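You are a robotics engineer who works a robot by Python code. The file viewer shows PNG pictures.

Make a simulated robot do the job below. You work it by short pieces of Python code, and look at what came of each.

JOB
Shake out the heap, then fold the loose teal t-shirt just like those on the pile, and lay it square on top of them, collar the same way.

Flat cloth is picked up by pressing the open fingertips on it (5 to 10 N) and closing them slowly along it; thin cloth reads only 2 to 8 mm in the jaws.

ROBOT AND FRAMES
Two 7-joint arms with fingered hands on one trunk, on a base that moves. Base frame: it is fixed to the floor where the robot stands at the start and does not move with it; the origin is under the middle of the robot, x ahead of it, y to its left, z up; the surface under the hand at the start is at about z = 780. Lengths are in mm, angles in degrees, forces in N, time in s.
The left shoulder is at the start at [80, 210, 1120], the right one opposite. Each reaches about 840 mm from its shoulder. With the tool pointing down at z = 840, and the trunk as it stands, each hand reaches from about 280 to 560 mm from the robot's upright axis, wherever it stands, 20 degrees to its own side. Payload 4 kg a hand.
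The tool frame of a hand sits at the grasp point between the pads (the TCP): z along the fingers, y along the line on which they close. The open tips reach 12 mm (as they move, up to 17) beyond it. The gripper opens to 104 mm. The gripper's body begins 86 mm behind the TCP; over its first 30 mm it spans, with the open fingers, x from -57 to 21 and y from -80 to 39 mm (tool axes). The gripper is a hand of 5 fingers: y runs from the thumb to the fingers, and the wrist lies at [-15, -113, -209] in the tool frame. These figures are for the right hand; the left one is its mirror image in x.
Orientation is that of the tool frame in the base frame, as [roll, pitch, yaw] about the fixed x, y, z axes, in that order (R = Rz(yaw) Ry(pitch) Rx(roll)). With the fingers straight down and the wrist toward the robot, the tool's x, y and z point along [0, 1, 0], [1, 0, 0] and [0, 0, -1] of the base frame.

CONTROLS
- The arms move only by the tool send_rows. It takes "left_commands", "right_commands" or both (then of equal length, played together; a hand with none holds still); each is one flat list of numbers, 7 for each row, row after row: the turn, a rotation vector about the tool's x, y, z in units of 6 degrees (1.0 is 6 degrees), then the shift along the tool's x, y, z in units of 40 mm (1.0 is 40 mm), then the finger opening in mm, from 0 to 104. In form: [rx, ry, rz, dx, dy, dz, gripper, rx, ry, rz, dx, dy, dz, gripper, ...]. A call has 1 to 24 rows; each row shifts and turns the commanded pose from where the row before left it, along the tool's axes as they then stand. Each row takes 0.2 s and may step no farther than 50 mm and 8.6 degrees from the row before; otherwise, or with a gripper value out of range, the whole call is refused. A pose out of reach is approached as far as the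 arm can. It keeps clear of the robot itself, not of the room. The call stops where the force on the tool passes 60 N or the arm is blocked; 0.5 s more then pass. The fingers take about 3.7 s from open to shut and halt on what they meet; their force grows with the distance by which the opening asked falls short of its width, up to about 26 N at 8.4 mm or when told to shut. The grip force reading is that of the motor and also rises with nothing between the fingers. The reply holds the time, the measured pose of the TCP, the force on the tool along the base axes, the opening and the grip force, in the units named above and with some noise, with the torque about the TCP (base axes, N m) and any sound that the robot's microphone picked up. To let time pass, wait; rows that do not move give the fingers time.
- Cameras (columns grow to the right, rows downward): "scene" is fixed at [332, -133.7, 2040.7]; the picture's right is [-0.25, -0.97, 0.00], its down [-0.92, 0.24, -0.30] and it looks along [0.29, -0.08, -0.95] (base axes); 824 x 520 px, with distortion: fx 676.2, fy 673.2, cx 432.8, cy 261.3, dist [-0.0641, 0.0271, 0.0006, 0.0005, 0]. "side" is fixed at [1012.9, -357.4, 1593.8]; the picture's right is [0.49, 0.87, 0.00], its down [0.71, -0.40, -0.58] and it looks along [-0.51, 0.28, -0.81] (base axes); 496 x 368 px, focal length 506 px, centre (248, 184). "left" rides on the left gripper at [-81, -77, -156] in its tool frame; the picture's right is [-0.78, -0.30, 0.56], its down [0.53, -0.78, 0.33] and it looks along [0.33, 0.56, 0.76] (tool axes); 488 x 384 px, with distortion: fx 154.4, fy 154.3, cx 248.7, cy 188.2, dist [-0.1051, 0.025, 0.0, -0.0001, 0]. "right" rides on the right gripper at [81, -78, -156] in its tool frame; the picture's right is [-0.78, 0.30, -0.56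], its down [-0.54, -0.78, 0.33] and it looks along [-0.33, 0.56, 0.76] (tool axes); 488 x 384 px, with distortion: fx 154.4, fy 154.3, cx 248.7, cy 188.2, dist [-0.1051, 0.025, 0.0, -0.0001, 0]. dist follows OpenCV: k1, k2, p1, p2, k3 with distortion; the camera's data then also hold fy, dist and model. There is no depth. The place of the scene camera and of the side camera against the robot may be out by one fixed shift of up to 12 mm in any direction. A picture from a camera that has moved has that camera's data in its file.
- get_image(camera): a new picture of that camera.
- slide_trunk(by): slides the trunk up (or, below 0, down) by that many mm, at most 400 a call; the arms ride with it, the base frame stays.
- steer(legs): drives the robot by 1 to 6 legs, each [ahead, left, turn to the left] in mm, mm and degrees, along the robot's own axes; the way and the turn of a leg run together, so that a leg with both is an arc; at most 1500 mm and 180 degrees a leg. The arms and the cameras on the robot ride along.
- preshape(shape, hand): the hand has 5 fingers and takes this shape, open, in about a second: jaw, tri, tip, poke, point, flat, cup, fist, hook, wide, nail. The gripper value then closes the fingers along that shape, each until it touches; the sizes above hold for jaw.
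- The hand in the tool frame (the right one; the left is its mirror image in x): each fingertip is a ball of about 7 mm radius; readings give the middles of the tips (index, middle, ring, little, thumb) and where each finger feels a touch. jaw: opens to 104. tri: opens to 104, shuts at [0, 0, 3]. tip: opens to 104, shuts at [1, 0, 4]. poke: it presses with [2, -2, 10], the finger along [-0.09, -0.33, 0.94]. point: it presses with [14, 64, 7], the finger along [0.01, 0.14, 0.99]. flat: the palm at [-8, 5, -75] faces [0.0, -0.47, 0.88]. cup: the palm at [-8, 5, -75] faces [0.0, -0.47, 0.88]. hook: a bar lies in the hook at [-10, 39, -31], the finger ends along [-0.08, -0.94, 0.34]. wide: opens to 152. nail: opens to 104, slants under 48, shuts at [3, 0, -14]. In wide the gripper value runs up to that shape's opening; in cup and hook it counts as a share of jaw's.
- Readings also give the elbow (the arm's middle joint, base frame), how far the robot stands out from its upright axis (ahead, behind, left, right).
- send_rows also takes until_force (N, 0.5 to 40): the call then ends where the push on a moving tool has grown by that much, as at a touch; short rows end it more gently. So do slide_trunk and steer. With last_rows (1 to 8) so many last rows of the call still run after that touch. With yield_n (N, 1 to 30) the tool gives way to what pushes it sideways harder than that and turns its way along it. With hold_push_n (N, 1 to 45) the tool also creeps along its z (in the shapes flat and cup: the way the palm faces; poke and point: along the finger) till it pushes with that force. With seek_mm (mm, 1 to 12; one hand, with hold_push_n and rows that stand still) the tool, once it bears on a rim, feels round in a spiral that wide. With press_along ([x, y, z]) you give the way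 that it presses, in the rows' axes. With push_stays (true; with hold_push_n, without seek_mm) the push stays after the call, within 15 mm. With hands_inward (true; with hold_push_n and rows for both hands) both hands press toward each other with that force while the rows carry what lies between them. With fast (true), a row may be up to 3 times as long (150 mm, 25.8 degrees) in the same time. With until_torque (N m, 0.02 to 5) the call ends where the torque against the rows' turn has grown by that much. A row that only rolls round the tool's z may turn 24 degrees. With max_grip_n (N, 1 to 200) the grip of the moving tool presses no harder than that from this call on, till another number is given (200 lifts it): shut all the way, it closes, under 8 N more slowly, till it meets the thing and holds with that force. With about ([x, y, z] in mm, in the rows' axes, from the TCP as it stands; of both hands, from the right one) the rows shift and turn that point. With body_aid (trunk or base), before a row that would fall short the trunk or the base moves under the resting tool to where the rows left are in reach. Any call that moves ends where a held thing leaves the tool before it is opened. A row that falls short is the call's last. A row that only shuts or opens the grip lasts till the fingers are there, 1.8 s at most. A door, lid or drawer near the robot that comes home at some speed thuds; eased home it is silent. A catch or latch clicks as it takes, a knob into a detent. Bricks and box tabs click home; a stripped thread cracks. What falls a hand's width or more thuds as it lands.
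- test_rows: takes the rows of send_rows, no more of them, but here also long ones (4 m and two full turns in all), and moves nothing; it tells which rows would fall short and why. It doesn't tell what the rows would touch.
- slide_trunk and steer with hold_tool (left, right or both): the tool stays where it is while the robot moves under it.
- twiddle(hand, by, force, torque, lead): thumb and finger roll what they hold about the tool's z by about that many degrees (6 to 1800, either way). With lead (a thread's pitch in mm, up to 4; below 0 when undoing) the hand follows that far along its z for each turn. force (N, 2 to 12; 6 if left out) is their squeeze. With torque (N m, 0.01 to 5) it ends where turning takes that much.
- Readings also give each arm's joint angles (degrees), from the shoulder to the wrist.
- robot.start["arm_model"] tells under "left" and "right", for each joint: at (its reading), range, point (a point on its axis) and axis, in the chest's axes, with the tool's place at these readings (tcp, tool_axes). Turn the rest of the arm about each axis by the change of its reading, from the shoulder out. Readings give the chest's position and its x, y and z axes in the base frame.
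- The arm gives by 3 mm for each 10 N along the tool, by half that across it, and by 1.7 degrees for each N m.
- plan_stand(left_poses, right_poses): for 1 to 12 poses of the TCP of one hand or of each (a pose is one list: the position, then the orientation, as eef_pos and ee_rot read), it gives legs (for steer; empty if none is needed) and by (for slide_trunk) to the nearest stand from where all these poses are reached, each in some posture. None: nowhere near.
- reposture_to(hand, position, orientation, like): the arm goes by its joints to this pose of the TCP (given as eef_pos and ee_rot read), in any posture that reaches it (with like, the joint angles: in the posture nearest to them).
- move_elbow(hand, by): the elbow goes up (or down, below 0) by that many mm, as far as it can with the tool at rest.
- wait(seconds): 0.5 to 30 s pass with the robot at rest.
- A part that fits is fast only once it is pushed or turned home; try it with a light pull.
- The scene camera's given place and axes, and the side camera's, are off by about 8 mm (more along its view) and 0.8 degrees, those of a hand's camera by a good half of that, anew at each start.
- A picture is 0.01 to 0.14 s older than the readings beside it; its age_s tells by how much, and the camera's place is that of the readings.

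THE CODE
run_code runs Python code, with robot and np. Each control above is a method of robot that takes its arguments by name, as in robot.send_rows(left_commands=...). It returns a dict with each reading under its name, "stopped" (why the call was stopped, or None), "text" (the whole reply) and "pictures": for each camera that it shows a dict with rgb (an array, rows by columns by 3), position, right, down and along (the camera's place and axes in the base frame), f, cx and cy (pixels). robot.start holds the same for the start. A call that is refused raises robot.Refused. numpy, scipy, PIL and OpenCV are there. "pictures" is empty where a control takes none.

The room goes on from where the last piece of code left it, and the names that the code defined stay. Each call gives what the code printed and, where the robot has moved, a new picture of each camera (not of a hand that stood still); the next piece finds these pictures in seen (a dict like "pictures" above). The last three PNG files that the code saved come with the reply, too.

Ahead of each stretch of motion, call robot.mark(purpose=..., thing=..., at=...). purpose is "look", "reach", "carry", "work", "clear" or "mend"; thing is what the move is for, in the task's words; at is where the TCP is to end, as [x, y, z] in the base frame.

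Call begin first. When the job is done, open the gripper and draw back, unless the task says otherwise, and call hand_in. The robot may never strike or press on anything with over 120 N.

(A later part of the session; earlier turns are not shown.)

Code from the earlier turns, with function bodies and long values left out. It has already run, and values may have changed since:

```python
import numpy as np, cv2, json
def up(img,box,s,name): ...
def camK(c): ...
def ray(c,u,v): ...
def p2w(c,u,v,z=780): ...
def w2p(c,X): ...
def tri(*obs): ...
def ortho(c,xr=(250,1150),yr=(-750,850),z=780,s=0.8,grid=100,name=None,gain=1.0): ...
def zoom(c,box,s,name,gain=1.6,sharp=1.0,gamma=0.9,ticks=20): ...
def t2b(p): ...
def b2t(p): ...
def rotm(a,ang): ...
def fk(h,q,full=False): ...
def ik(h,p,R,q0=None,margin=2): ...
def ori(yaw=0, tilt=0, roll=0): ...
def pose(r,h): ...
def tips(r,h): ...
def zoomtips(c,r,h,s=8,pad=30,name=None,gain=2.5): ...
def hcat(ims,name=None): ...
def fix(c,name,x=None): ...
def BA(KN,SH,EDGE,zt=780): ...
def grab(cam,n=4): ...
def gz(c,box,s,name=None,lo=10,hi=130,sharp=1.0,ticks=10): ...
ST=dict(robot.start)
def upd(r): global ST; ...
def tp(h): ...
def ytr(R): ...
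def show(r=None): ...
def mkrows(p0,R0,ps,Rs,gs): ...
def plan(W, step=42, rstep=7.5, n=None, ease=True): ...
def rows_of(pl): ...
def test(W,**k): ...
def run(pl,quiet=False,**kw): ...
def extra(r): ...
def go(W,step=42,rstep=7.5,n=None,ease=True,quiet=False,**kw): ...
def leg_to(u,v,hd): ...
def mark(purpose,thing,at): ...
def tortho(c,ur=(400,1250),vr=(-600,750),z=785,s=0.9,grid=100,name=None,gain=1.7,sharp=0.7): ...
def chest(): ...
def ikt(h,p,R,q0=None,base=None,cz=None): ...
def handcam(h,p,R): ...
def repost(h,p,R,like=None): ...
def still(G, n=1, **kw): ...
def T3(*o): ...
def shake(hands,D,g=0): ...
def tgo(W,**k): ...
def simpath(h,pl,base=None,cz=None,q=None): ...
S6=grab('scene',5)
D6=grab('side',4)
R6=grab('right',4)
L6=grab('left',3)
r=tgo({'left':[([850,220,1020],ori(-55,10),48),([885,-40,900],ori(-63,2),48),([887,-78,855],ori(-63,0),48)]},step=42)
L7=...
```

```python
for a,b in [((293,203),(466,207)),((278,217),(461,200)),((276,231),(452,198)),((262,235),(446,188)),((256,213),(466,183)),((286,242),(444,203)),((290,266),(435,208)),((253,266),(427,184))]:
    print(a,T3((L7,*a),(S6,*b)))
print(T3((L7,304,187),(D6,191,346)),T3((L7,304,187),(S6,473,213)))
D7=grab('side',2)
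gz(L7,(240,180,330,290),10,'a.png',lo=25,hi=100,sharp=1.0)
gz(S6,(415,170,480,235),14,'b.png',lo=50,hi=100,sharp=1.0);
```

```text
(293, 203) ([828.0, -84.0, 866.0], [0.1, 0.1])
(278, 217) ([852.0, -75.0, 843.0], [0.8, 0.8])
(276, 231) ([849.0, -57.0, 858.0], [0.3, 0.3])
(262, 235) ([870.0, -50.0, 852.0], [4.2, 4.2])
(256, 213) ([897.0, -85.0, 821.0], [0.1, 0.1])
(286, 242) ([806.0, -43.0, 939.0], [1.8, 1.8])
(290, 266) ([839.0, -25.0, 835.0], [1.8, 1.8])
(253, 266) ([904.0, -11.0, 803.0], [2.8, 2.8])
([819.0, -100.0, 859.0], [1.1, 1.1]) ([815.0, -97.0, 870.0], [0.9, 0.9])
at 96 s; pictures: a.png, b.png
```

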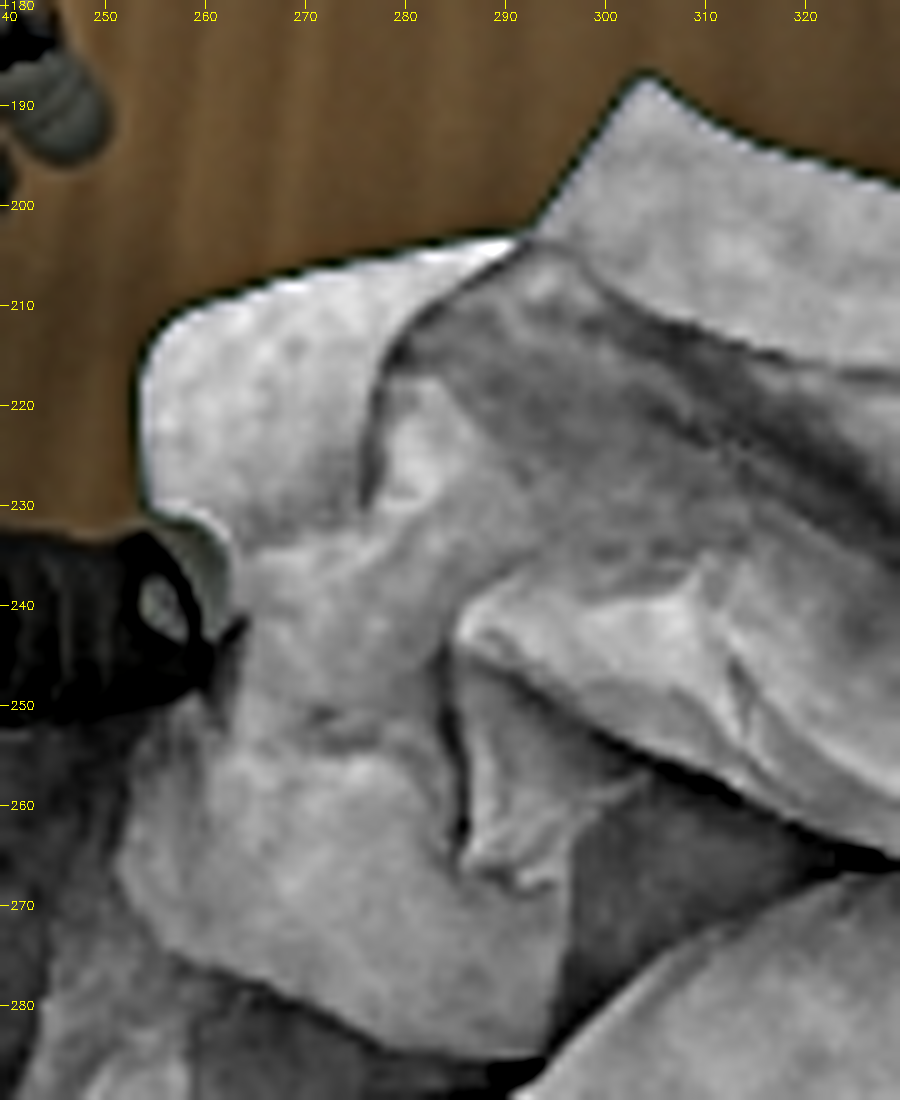

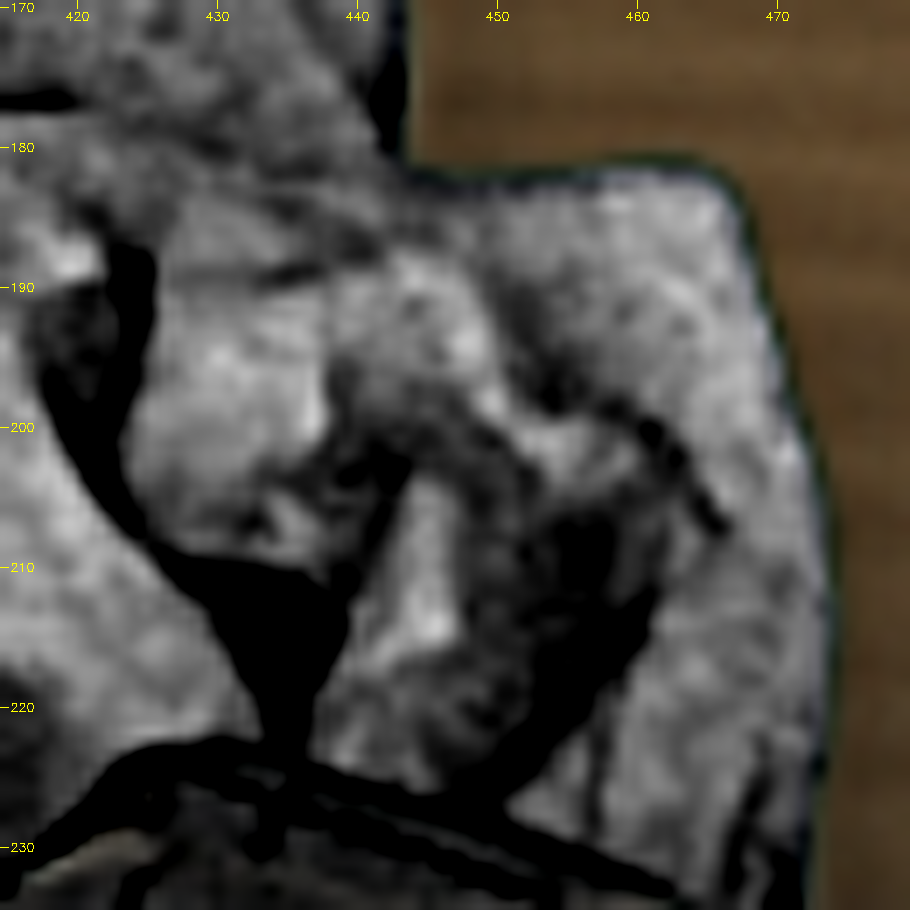

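```python
R7=grab('right',8)
gz(R7,(235,245,300,315),14,'a.png',lo=35,hi=100,sharp=1.0)
pts=np.array([[819,-100,859],[828,-84,862],[852,-75,843],[849,-57,858],[872,-50,848],[890,-40,835],[900,-85,815],[905,-44,812]])
print(w2p(R7,t2b(pts)));print(w2p(D6,t2b(pts)));print(w2p(R7,tips(ST,'left')))
```

```text
[[269.8 307.4]
 [272.8 298.1]
 [273.8 293.9]
 [276.3 284.3]
 [279.5 281.7]
 [279.9 278.3]
 [279.8 298.8]
 [277.6 281.5]]
[[190.5 345.3]
 [202.5 348. ]
 [212.9 367.1]
 [224.4 358.8]
 [233.  375.8]
 [243.1 389.4]
 [214.1 408.2]
 [243.  404.9]]
[[291.5 308.4]
 [294.6 304.1]
 [298.8 299.8]
 [305.9 296.7]
 [280.6 280.8]]
at 96 s; pictures: a.png
```

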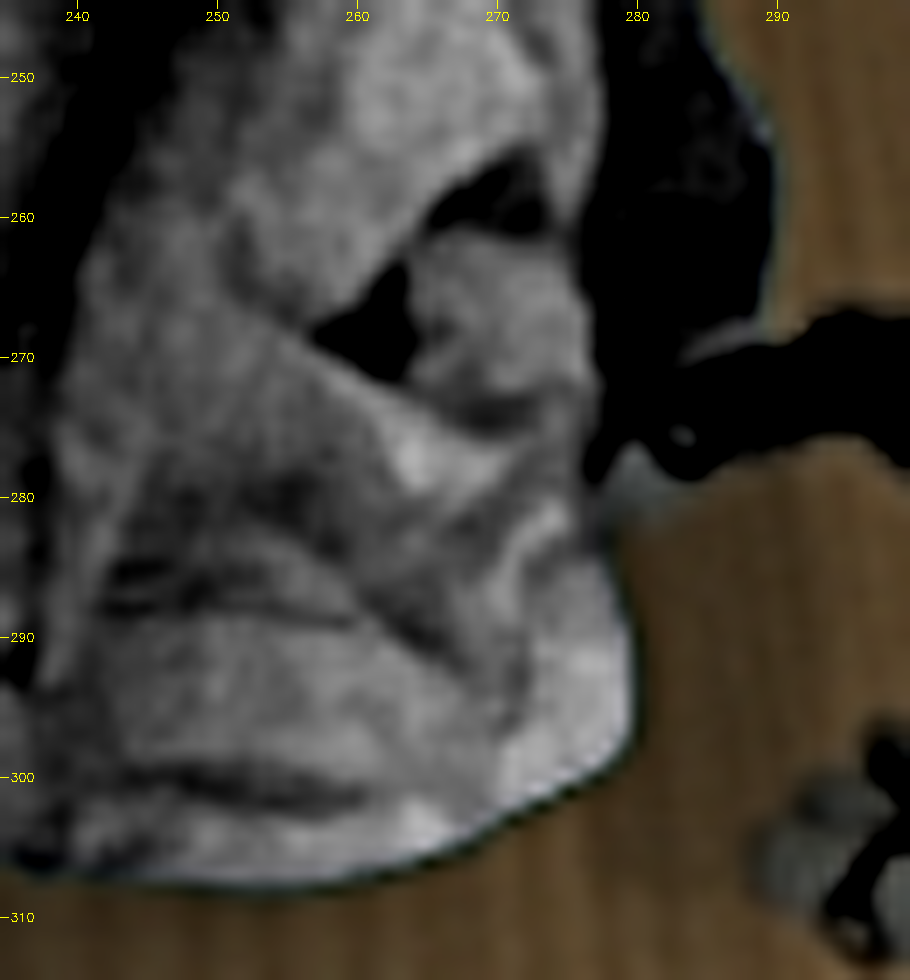

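```python
print(T3((S6,450,198),(L7,276,233),(R7,270.5,286)))
print(T3((S6,446,189),(L7,264,236),(R7,274,281.5)))
print(T3((S6,461,201),(L7,278,217),(R7,271.5,295)))
print(T3((S6,466,184),(L7,256,213),(R7,279,298)))
print(T3((S6,464,208),(L7,292,204),(R7,268,297)))
print(T3((S6,444,204),(L7,286,242),(R7,270,278),(D6,225,336)))
```

```text
([862.0, -56.0, 826.0], [2.1, 2.0, 0.3])
([880.0, -49.0, 824.0], [3.0, 5.4, 3.2])
([856.0, -76.0, 832.0], [1.9, 2.1, 0.4])
([897.0, -85.0, 818.0], [0.7, 2.0, 2.1])
([833.0, -83.0, 847.0], [2.4, 5.3, 3.6])
([826.0, -46.0, 872.0], [5.4, 5.3, 6.4, 5.4])
at 96 s; pictures: none, as the robot has not moved
```

```python
mark('reach','other shoulder of the loose teal t-shirt',[888,-55,802])
r=go({'left':[([888,-56,842],ori(-63,0),42),([888,-55,820],ori(-63,0),42)]},step=14,quiet=True)
r=go({'left':[([888,-55,801],ori(-63,0),42)]},step=5,ease=False,until_force=6)
r=still({'left':[34,26,18,10,0,0,0]})
L8=grab('left',3)
gz(L8,(190,150,340,290),7,'a.png',lo=10,hi=110,sharp=0.6);
```

```text
4 rows
l [888.3 -55.1 802.2] ytr [-63.    0.1   0.2] g 42.7 gf 0.1 F [ 0.1 -1.2  1.4] q [-6, 64, -89, 37, 90, -36, -28]
r [ 660.3   -0.3 1000.1] ytr [74.9 15.1  0.1] g 1.8 gf 25.9 F [-2.2  0.6  2.1] q [51, 19, -52, 124, 65, -99, -40]
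t 98.6 base [313.8  73.4] 0.1 chest z 1239.7
  | left joints allow a turn about the tool's z of: [20.0, 0.0]
l [888.6 -54.9 802. ] ytr [-63.    0.2   0.2] g 9.8 gf 25.5 F [ 2.1 -0.5 -0.3] q [-6, 64, -89, 37, 90, -35, -28]
r [ 660.4   -0.2 1000. ] ytr [74.9 15.1  0.1] g 1.8 gf 26.0 F [-2.2  0.   1.7] q [51, 19, -52, 124, 65, -99, -40]
t 100.8 base [313.8  73.4] 0.1 chest z 1239.6
  | left_mean force: [0.5, -0.35, 0.08]
  | right_mean force: [-1.83, 0.71, 2.01]
  | left joints allow a turn about the tool's z of: [20.0, 0.0]
at 101 s; pictures: scene, left, side, a.png
```

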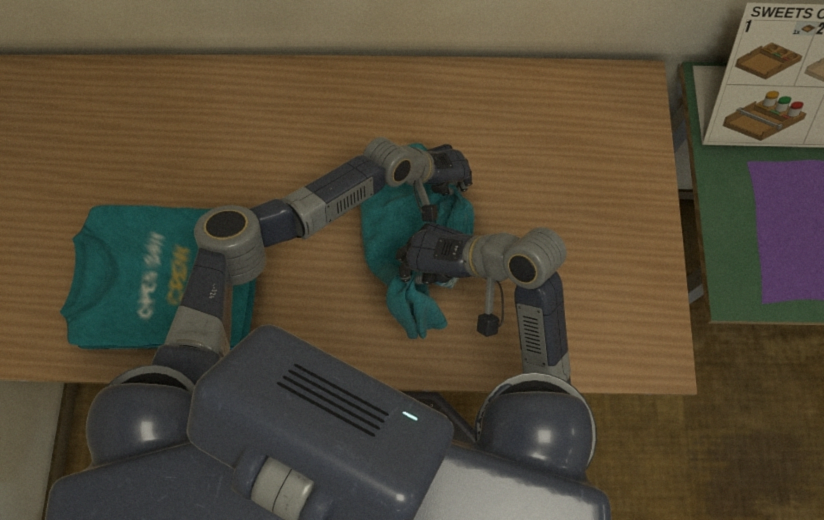

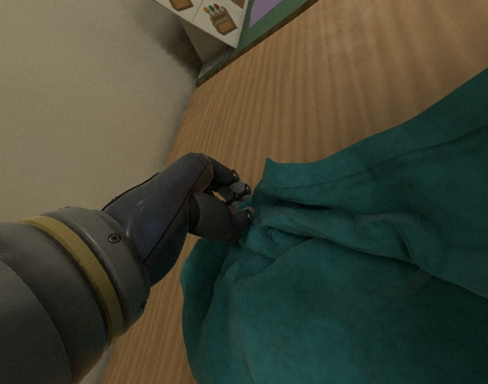

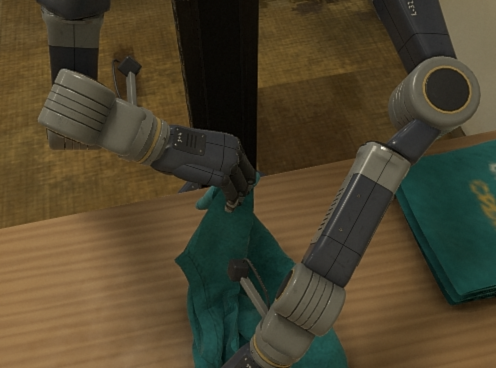

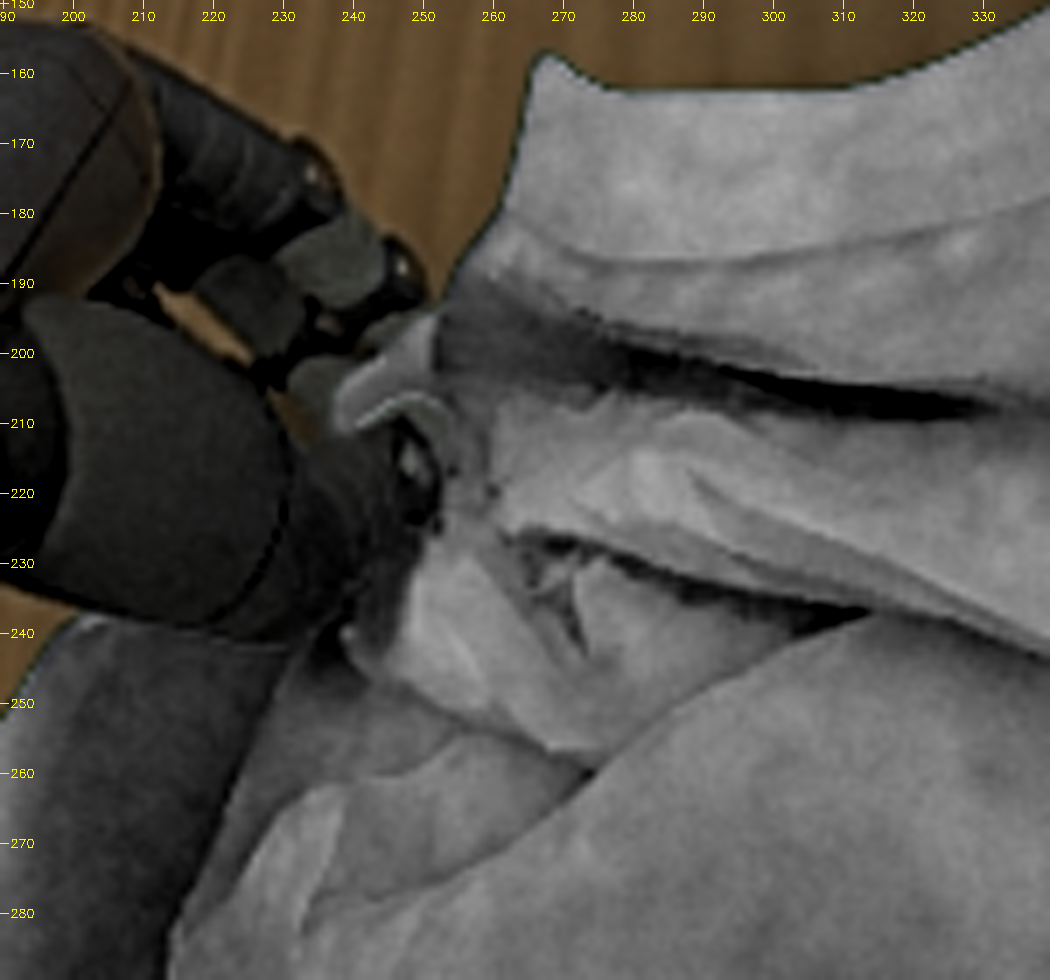

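```python
for name,base,cz,seq in [('A',(300,170,-35),1360,[(230,1450,32),(200,1370,30),(60,1220,24),(-90,1090,18)]),('B',(300,-140,-35),1200,[(-90,1090,18),(-250,930,10),(-420,800,3)]),
                         ('A2',(320,210,-25),1360,[(230,1450,32),(200,1370,30),(60,1220,24),(-90,1090,18)]),('B2',(320,-150,-25),1200,[(-90,1090,18),(-250,930,10),(-420,800,3)])]:
    ql=[20,80,-60,60,70,-70,0];qr=[20,70,-50,100,70,-80,0]
    for v,z,t in seq:
        a=ikt('left',[1000,v,z],ori(-70,t),ql,base,cz);ql=a[0]
        b=ikt('right',[635,v,z],ori(60,t),qr,base,cz);qr=b[0]
        print(name,v,z,'L',a[0].astype(int).tolist(),a[1],'R',b[0].astype(int).tolist(),b[1],b[2])
```

```text
A 230 1450 L [56, 88, -10, 53, 83, -99, -40] 0.0 R [-15, 90, -42, 95, 78, -70, 13] 0.0 [ 521. -161. 1348.]
A 200 1370 L [54, 75, -13, 64, 80, -95, -41] 0.0 R [-8, 78, -47, 104, 76, -68, 8] 0.0 [ 495. -192. 1284.]
A 60 1220 L [40, 57, -21, 70, 65, -79, -41] 0.0 R [18, 51, -54, 109, 82, -74, -24] 0.0 [ 368. -236. 1165.]
A -90 1090 L [21, 56, -27, 48, 57, -57, -43] 0.0 R [36, 41, -56, 91, 85, -85, -59] 0.0 [ 290. -227. 1126.]
B -90 1090 L [59, 66, -24, 66, 76, -94, -47] 0.0 R [-10, 70, -60, 104, 67, -68, 8] 0.0 [ 489. -488. 1090.]
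B -250 930 L [40, 53, -33, 62, 60, -74, -45] 0.0 R [21, 48, -73, 103, 71, -69, -27] 0.0 [ 351. -547.  996.]
B -420 800 L [6, 69, -29, 4, 63, -45, -57] 0.3 R [37, 43, -76, 80, 77, -72, -64] 0.0 [ 287. -553.  978.]
A2 230 1450 L [46, 89, -27, 56, 94, -85, -35] 0.0 R [1, 89, -36, 107, 81, -77, 20] 0.0 [ 567. -153. 1340.]
A2 200 1370 L [45, 78, -32, 65, 90, -80, -36] 0.0 R [8, 75, -41, 117, 79, -75, 13] 0.0 [ 533. -180. 1267.]
A2 60 1220 L [30, 65, -41, 64, 75, -64, -34] 0.0 R [36, 42, -47, 119, 84, -86, -25] 0.0 [ 383. -185. 1129.]
A2 -90 1090 L [4, 68, -43, 31, 73, -45, -43] 0.0 R [54, 33, -49, 97, 82, -99, -63] 0.0 [ 317. -163. 1101.]
B2 -90 1090 L [49, 67, -29, 65, 79, -90, -46] 0.0 R [-3, 67, -60, 114, 60, -73, 19] 0.0 [ 549. -490. 1077.]
B2 -250 930 L [29, 56, -36, 58, 62, -70, -43] 0.0 R [38, 40, -78, 116, 63, -74, -23] 0.0 [ 370. -548.  967.]
B2 -420 800 L [-7, 69, -15, 4, 49, -42, -56] 10.7 R [63, 36, -85, 93, 71, -76, -63] 0.0 [ 289. -548.  958.]
at 101 s; pictures: none, as the robot has not moved
```

```python
mark('work','loose teal t-shirt: lift it by both shoulders',[790,80,1470])
r=tgo({'left':[([890,-50,900],ori(-63,3),0),([915,30,1100],ori(-55,18),0),([930,140,1350],ori(-45,36),0)],
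       'right':[([655,0,1040],ori(75,17),0),([655,10,1160],ori(78,25),0),([650,20,1350],ori(82,35),0)]},step=40)
if r:
    r=upd(robot.slide_trunk(by=125));show(r);extra(r)
```

```text
15 rows
l [ 928.7  137.5 1349.9] ytr [-45.1  35.6   0.2] g 3.1 gf 26.3 F [ 1.1 -0.4 -1.4] q [40, 103, -59, 76, 100, -50, -4]
r [ 649.7   20.1 1350. ] ytr [81.9 35.3  0. ] g 1.8 gf 26.4 F [-3.8 -0.6  2.8] q [32, 81, -17, 107, 110, -89, 1]
t 104.8 base [313.8  73.4] 0.1 chest z 1239.2
  | left joints allow a turn about the tool's z of: [70.0, 0.0]
  | right joints allow a turn about the tool's z of: [60.0, -90.0]
l [ 928.3  137.5 1474.4] ytr [-45.1  35.6   0.2] g 3.1 gf 26.0 F [ 1.5 -2.6 -0.7] q [40, 103, -60, 76, 101, -50, -4]
r [ 649.9   20.2 1474.1] ytr [81.9 35.3  0. ] g 1.8 gf 25.9 F [-3.2 -2.1  1. ] q [32, 81, -18, 107, 110, -89, 1]
t 107.1 base [313.8  73.4] 0.1 chest z 1364.0
at 107 s; pictures: scene, right, left, side
```

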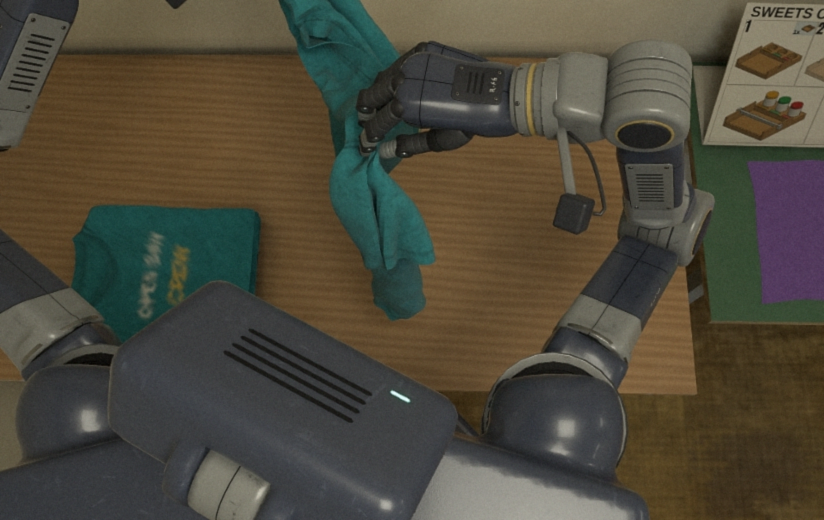

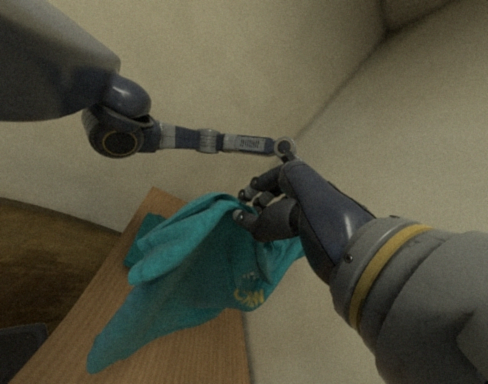

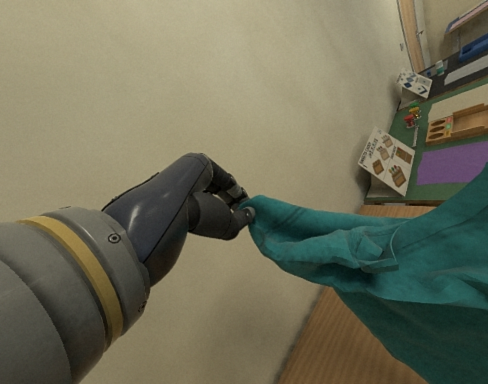

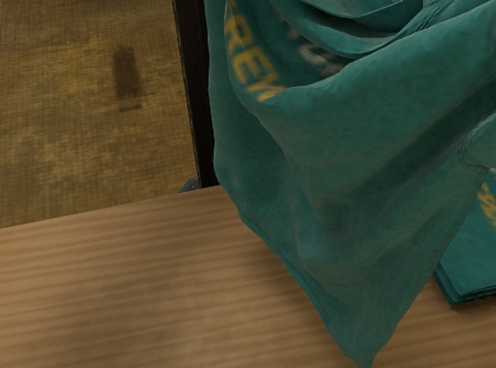

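```python
L9=grab('left',1);D9=grab('side',1);R9=grab('right',1)
zoom(L9,(200,130,488,384),4,'a.png',gain=2.8,sharp=0.5)
zoom(D9,(190,0,496,368),3,'b.png',gain=2.8,sharp=0.5)
zoom(R9,(70,170,320,384),4,'c.png',gain=2.8,sharp=0.3);
```

```text
at 108 s; pictures: a.png, b.png, c.png
```

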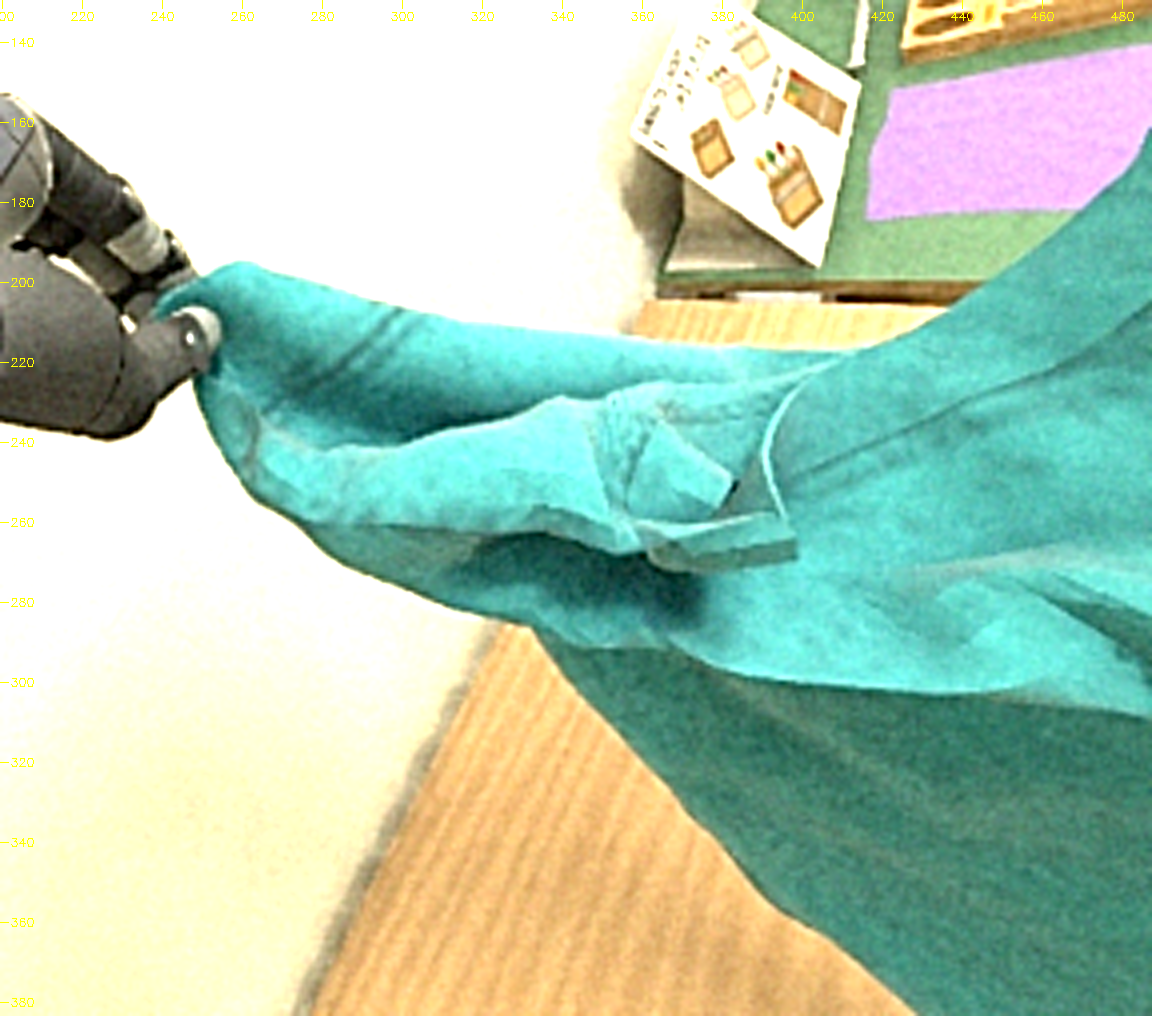

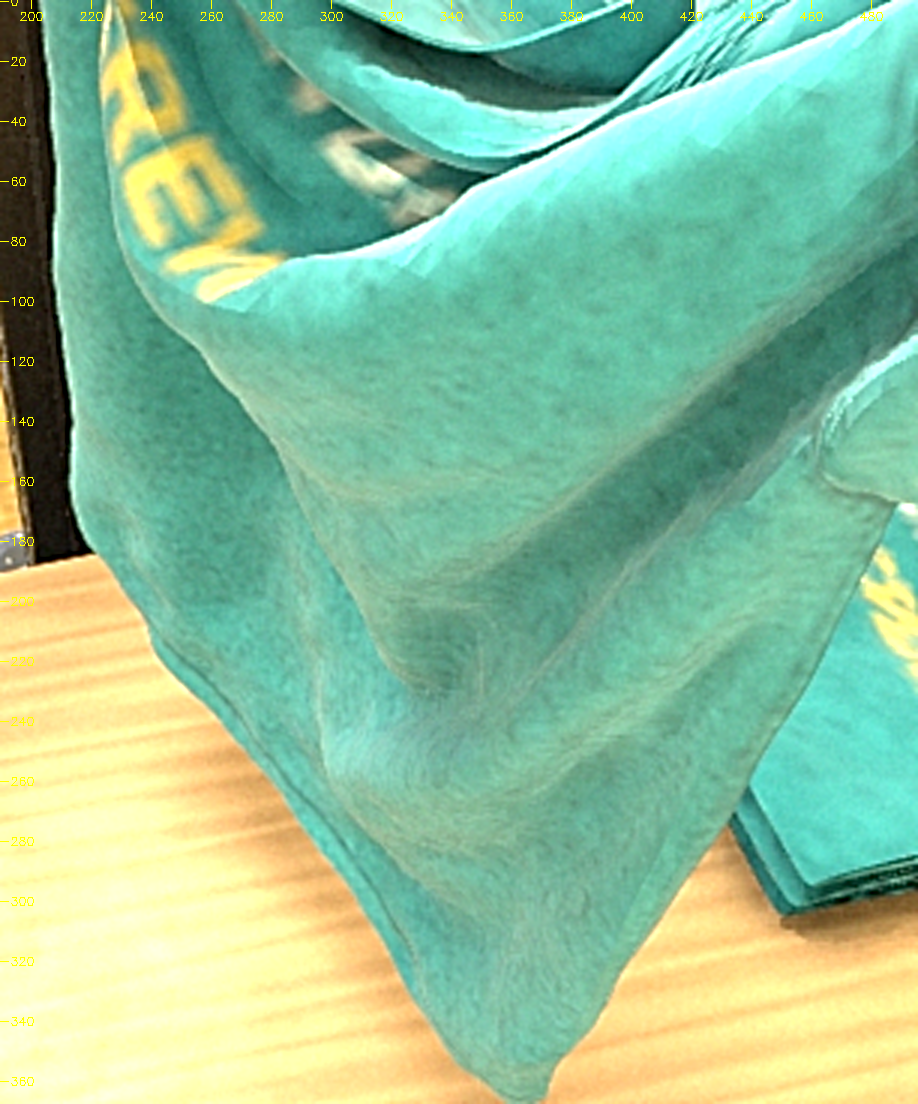

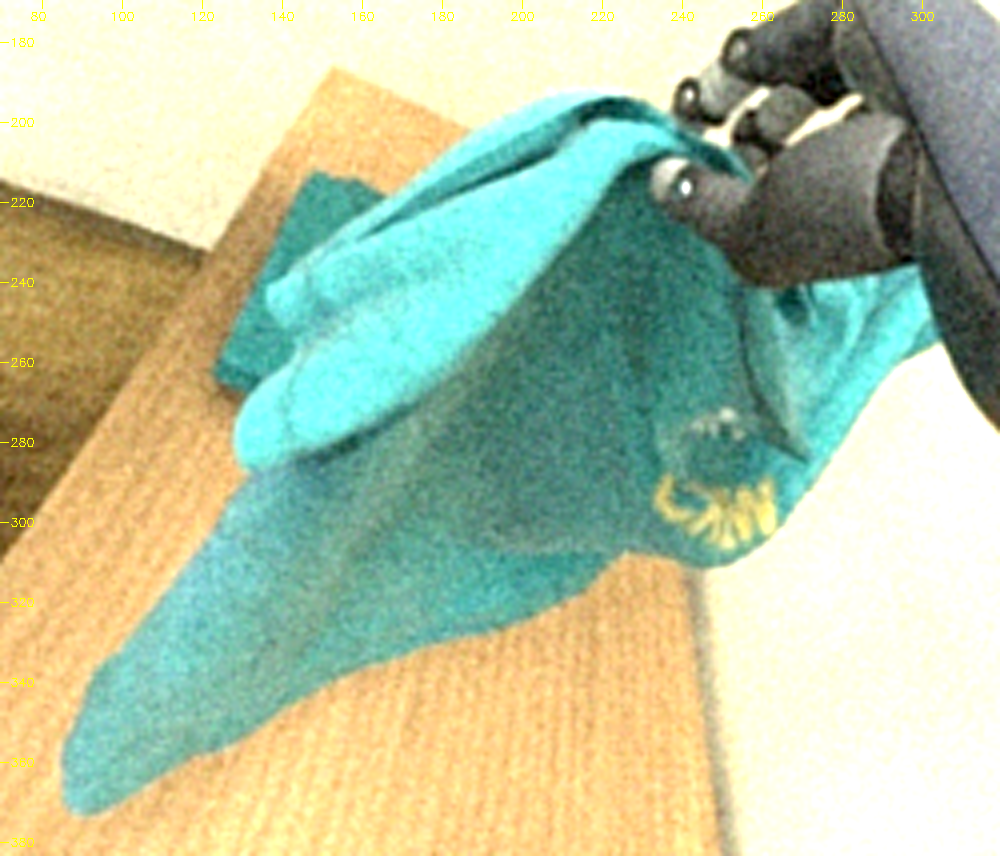

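```python
for base in [(320,-180,-35),(330,-200,-35),(330,-170,-42)]:
    print(base,ikt('left',[1030,-420,800],ori(-62,3),[20,80,-60,60,70,-70,0],base,1180),ikt('right',[610,-420,800],ori(60,3),[20,70,-50,100,70,-80,0],base,1180),ikt('right',[610,-100,1090],ori(60,18),[20,70,-50,100,70,-80,0],base,1180))
mark('work','loose teal t-shirt: spread it and shake it out',[815,200,1480])
r=upd(robot.steer(legs=[leg_to(305,190,-35)]));show(r)
r=tgo({'left':[([1010,190,1480],ori(-62,32),0)],'right':[([620,190,1480],ori(62,32),0)]},step=34)
```

```text
(320, -180, -35) (array([ 20.,  64., -58.,  29.,  71., -45., -32.]), np.float64(0.0), array([ 764., -102., 1037.])) (array([ 46.,  35., -80.,  96.,  69., -77., -57.]), np.float64(0.0), array([ 270., -567.,  934.])) (array([-15.,  74., -60., 109.,  64., -71.,  21.]), np.float64(0.0), array([ 527., -510., 1091.]))
(330, -200, -35) (array([ 26.,  61., -60.,  38.,  67., -47., -28.]), np.float64(0.0), array([ 771.,  -93., 1024.])) (array([ 49.,  35., -85.,  99.,  67., -76., -54.]), np.float64(0.0), array([ 273., -585.,  933.])) (array([-18.,  76., -62., 109.,  61., -70.,  25.]), np.float64(0.0), array([ 546., -516., 1102.]))
(330, -170, -42) (array([ 34.,  58., -58.,  43.,  62., -48., -25.]), np.float64(0.0), array([ 779.,  -85., 1013.])) (array([ 35.,  35., -73.,  91.,  69., -80., -60.]), np.float64(0.0), array([ 269., -545.,  932.])) (array([-17.,  77., -62., 108.,  69., -67.,  17.]), np.float64(0.0), array([ 503., -515., 1103.]))
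l [ 844.  -119.  1474.4] ytr [-80.9  35.5   0.2] g 3.1 gf 26.4 F [ 0.6 -2.2 -2.2] q [38, 100, -55, 76, 95, -54, -3]
r [ 549.5  -50.8 1474.4] ytr [46.1 35.4  0.1] g 0.7 gf 26.1 F [-3.6  1.   3.2] q [32, 81, -18, 107, 110, -89, 1]
t 111.3 base [305.1 188.6] -35.6 chest z 1364.1
11 rows
l [1009.7  191.8 1479.7] ytr [-61.9  32.1  -0.1] g 3.1 gf 26.1 F [ 2.4 -4.3 -0.6] q [68, 96, -41, 62, 106, -74, -27]
r [ 621.2  192.4 1480. ] ytr [62.1 32.  -0.2] g 0.7 gf 26.0 F [-3.1  1.6  0.6] q [-3, 96, -41, 96, 94, -69, 8]
t 114.7 base [305.  188.7] -35.6 chest z 1364.7
  | left joints allow a turn about the tool's z of: [20.0, -40.0]
  | right joints allow a turn about the tool's z of: [40.0, -90.0]
at 115 s; pictures: scene, right, left, side
```

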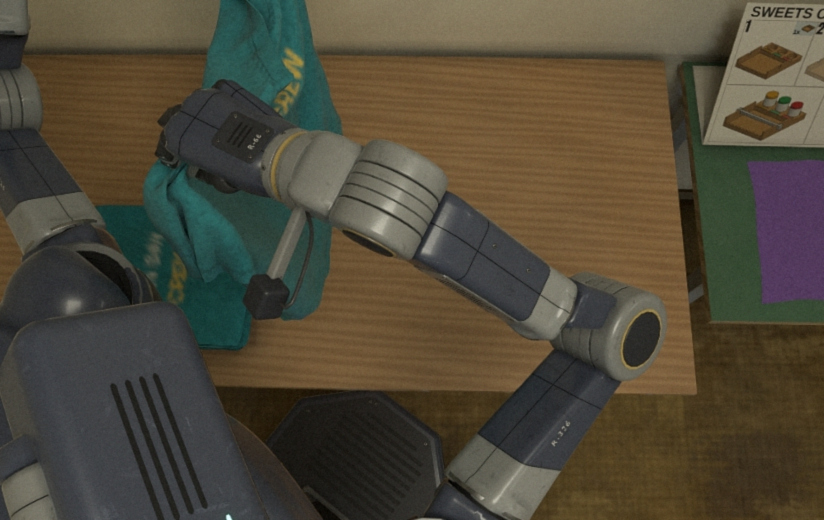

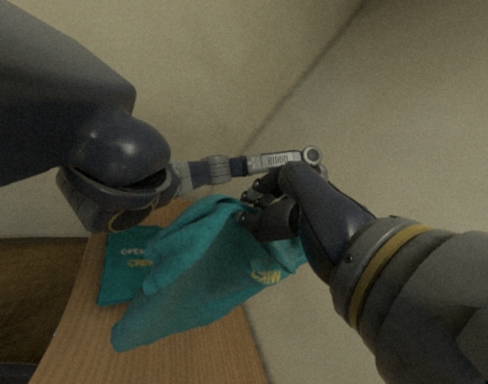

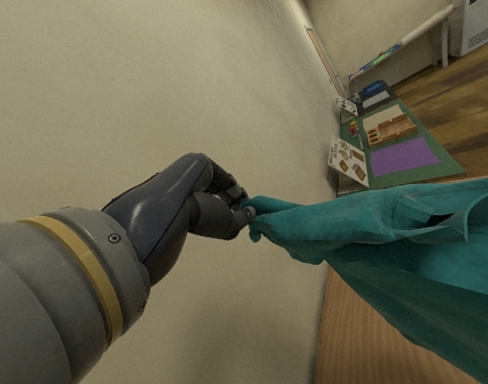

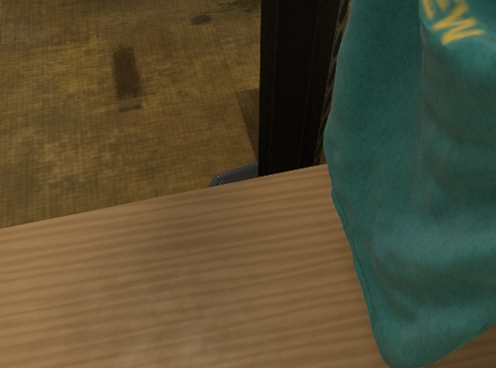

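```python
r=go({'left':[([1034,190,1480],ori(-62,32),0)],'right':[([613,190,1480],ori(62,32),0)]},step=8,ease=False)
L9=grab('left',1);D9=grab('side',1);R9=grab('right',1)
zoom(L9,(200,130,488,384),4,'a.png',gain=2.8,sharp=0.5)
zoom(R9,(70,170,320,384),4,'c.png',gain=2.8,sharp=0.3);
```

```text
4 rows
l [1033.6  188.8 1479.9] ytr [-62.   32.1   0. ] g 3.1 gf 26.5 F [-0.7 -2.8 -1. ] q [64, 97, -42, 55, 105, -75, -31]
r [ 612.6  189.5 1479.9] ytr [61.7 31.8  0.4] g 0.7 gf 25.7 F [-2.5  1.7  3.6] q [-3, 96, -40, 98, 95, -70, 10]
t 118.3 base [305.  188.7] -35.6 chest z 1364.7
  | left joints allow a turn about the tool's z of: [10.0, -30.0]
  | right joints allow a turn about the tool's z of: [40.0, -90.0]
at 119 s; pictures: scene, right, left, side, a.png, c.png
```

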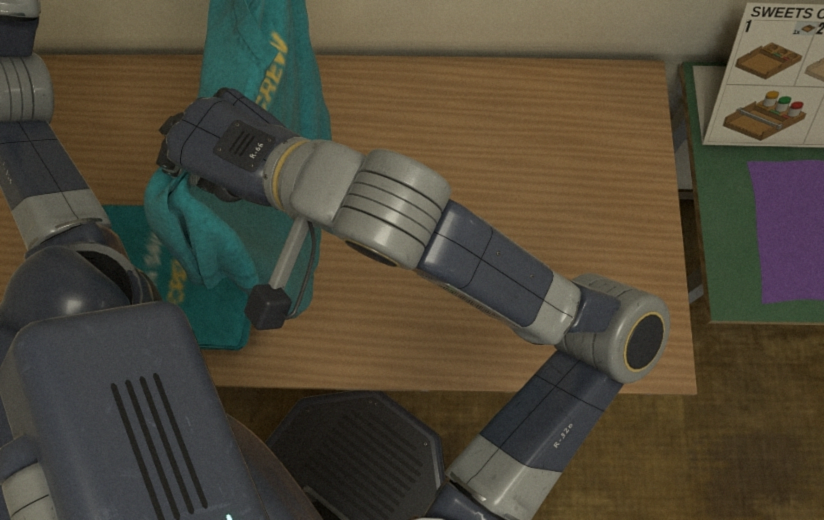

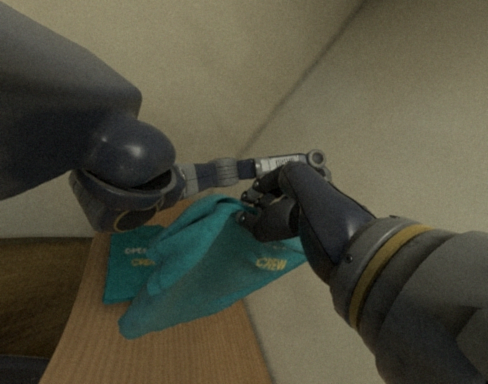

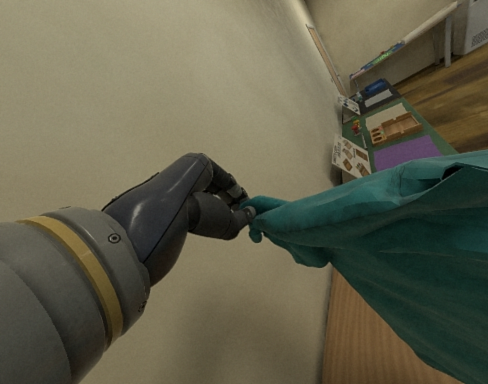

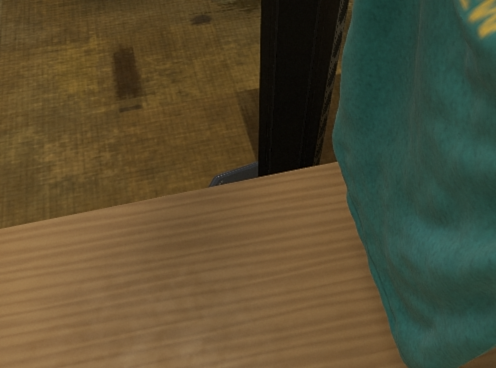

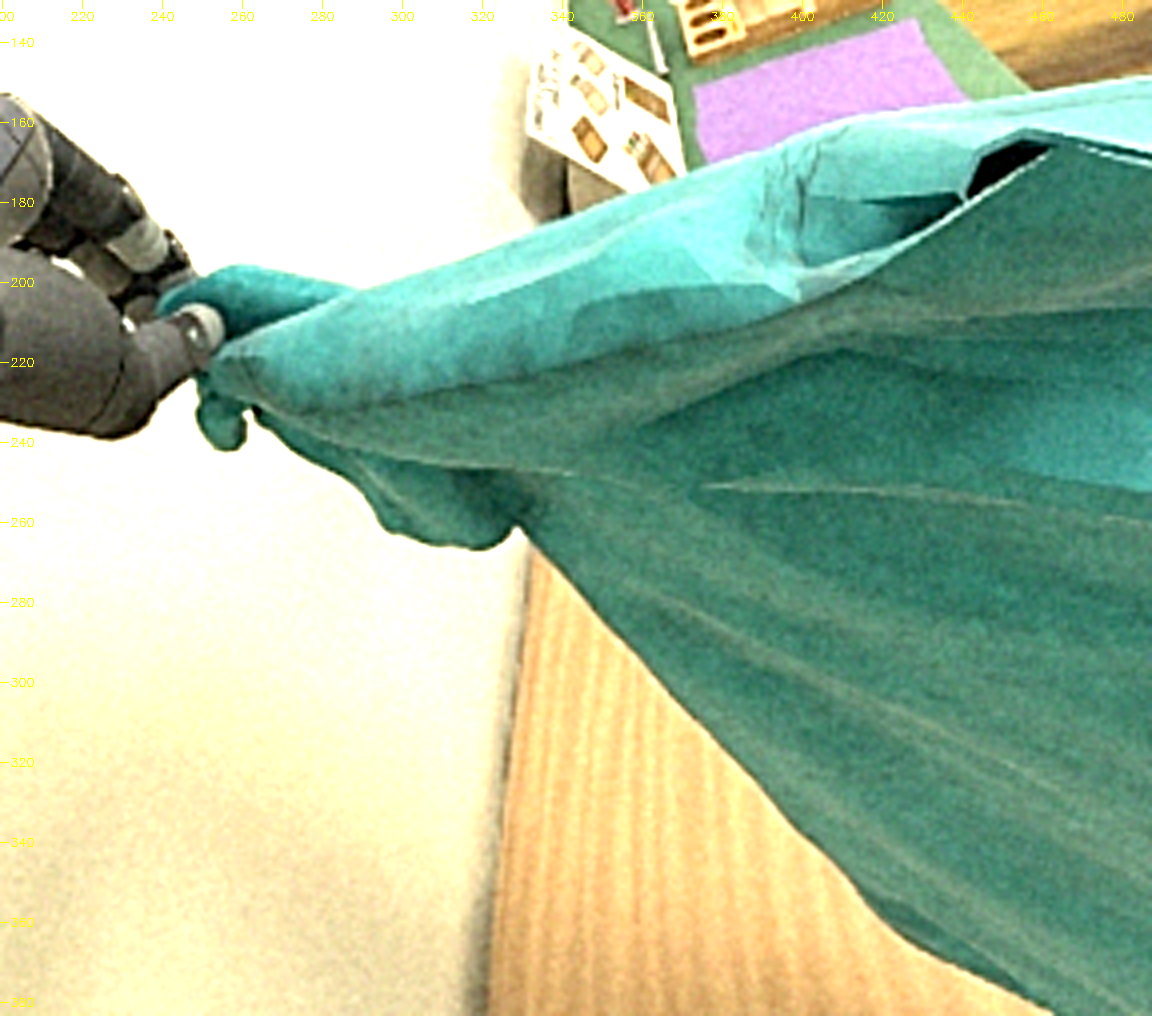

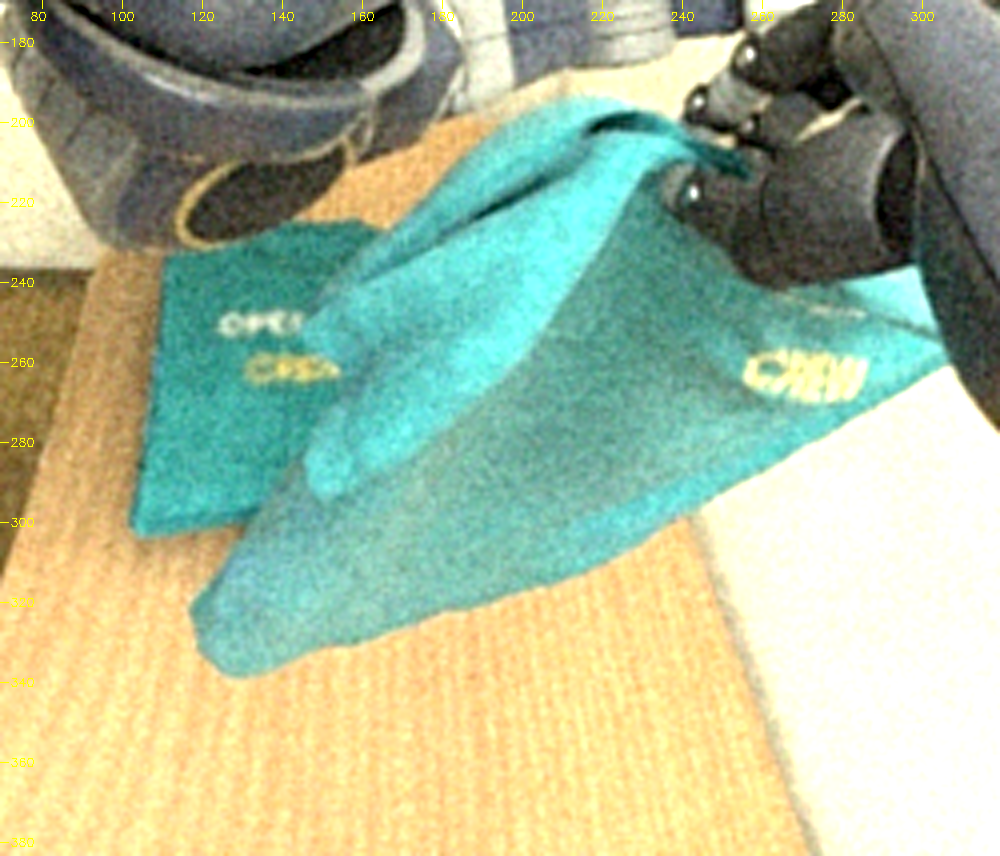

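```python
r=shake(['left','right'],[(0,0,20),(0,10,-50),(0,-10,25),(0,10,-50),(0,-10,25),(0,0,-30),(0,0,-30)])
mark('carry','loose teal t-shirt: lay it flat, print down',[820,-400,800])
r=upd(robot.slide_trunk(by=-70));show(r)
S9=grab('scene',1);D9=grab('side',1);R9=grab('right',1);L9=grab('left',1)
hcat([zoom(D9,(300,100,496,368),3,None,gain=2.4,sharp=0.5),zoom(R9,(70,170,320,384),3,None,gain=2.4,sharp=0.3)],'c.png');
```

```text
7 rows
l [1033.8  189.8 1449.5] ytr [-61.9  32.1  -0.1] g 3.1 gf 26.1 F [ 2.7 -4.3 -0.9] q [59, 88, -28, 60, 90, -81, -30]
r [ 613.4  189.1 1449.9] ytr [61.7 31.8  0.4] g 0.7 gf 25.5 F [-4.3  1.4  3.5] q [-1, 92, -42, 102, 93, -68, 9]
t 122.2 base [305.  188.7] -35.6 chest z 1364.1
  | left joints allow a turn about the tool's z of: [30.0, -80.0]
  | right joints allow a turn about the tool's z of: [50.0, -100.0]
l [1032.8  189.3 1380.8] ytr [-62.   32.1   0. ] g 3.1 gf 26.5 F [ 1.5 -3.4  0.1] q [59, 88, -28, 59, 90, -81, -30]
r [ 613.1  188.8 1380.3] ytr [61.8 31.8  0.4] g 0.7 gf 26.0 F [-4.   1.8  4.6] q [-1, 92, -43, 102, 93, -67, 9]
t 123.8 base [305.  188.7] -35.6 chest z 1292.8
at 124 s; pictures: scene, right, left, side, c.png
```

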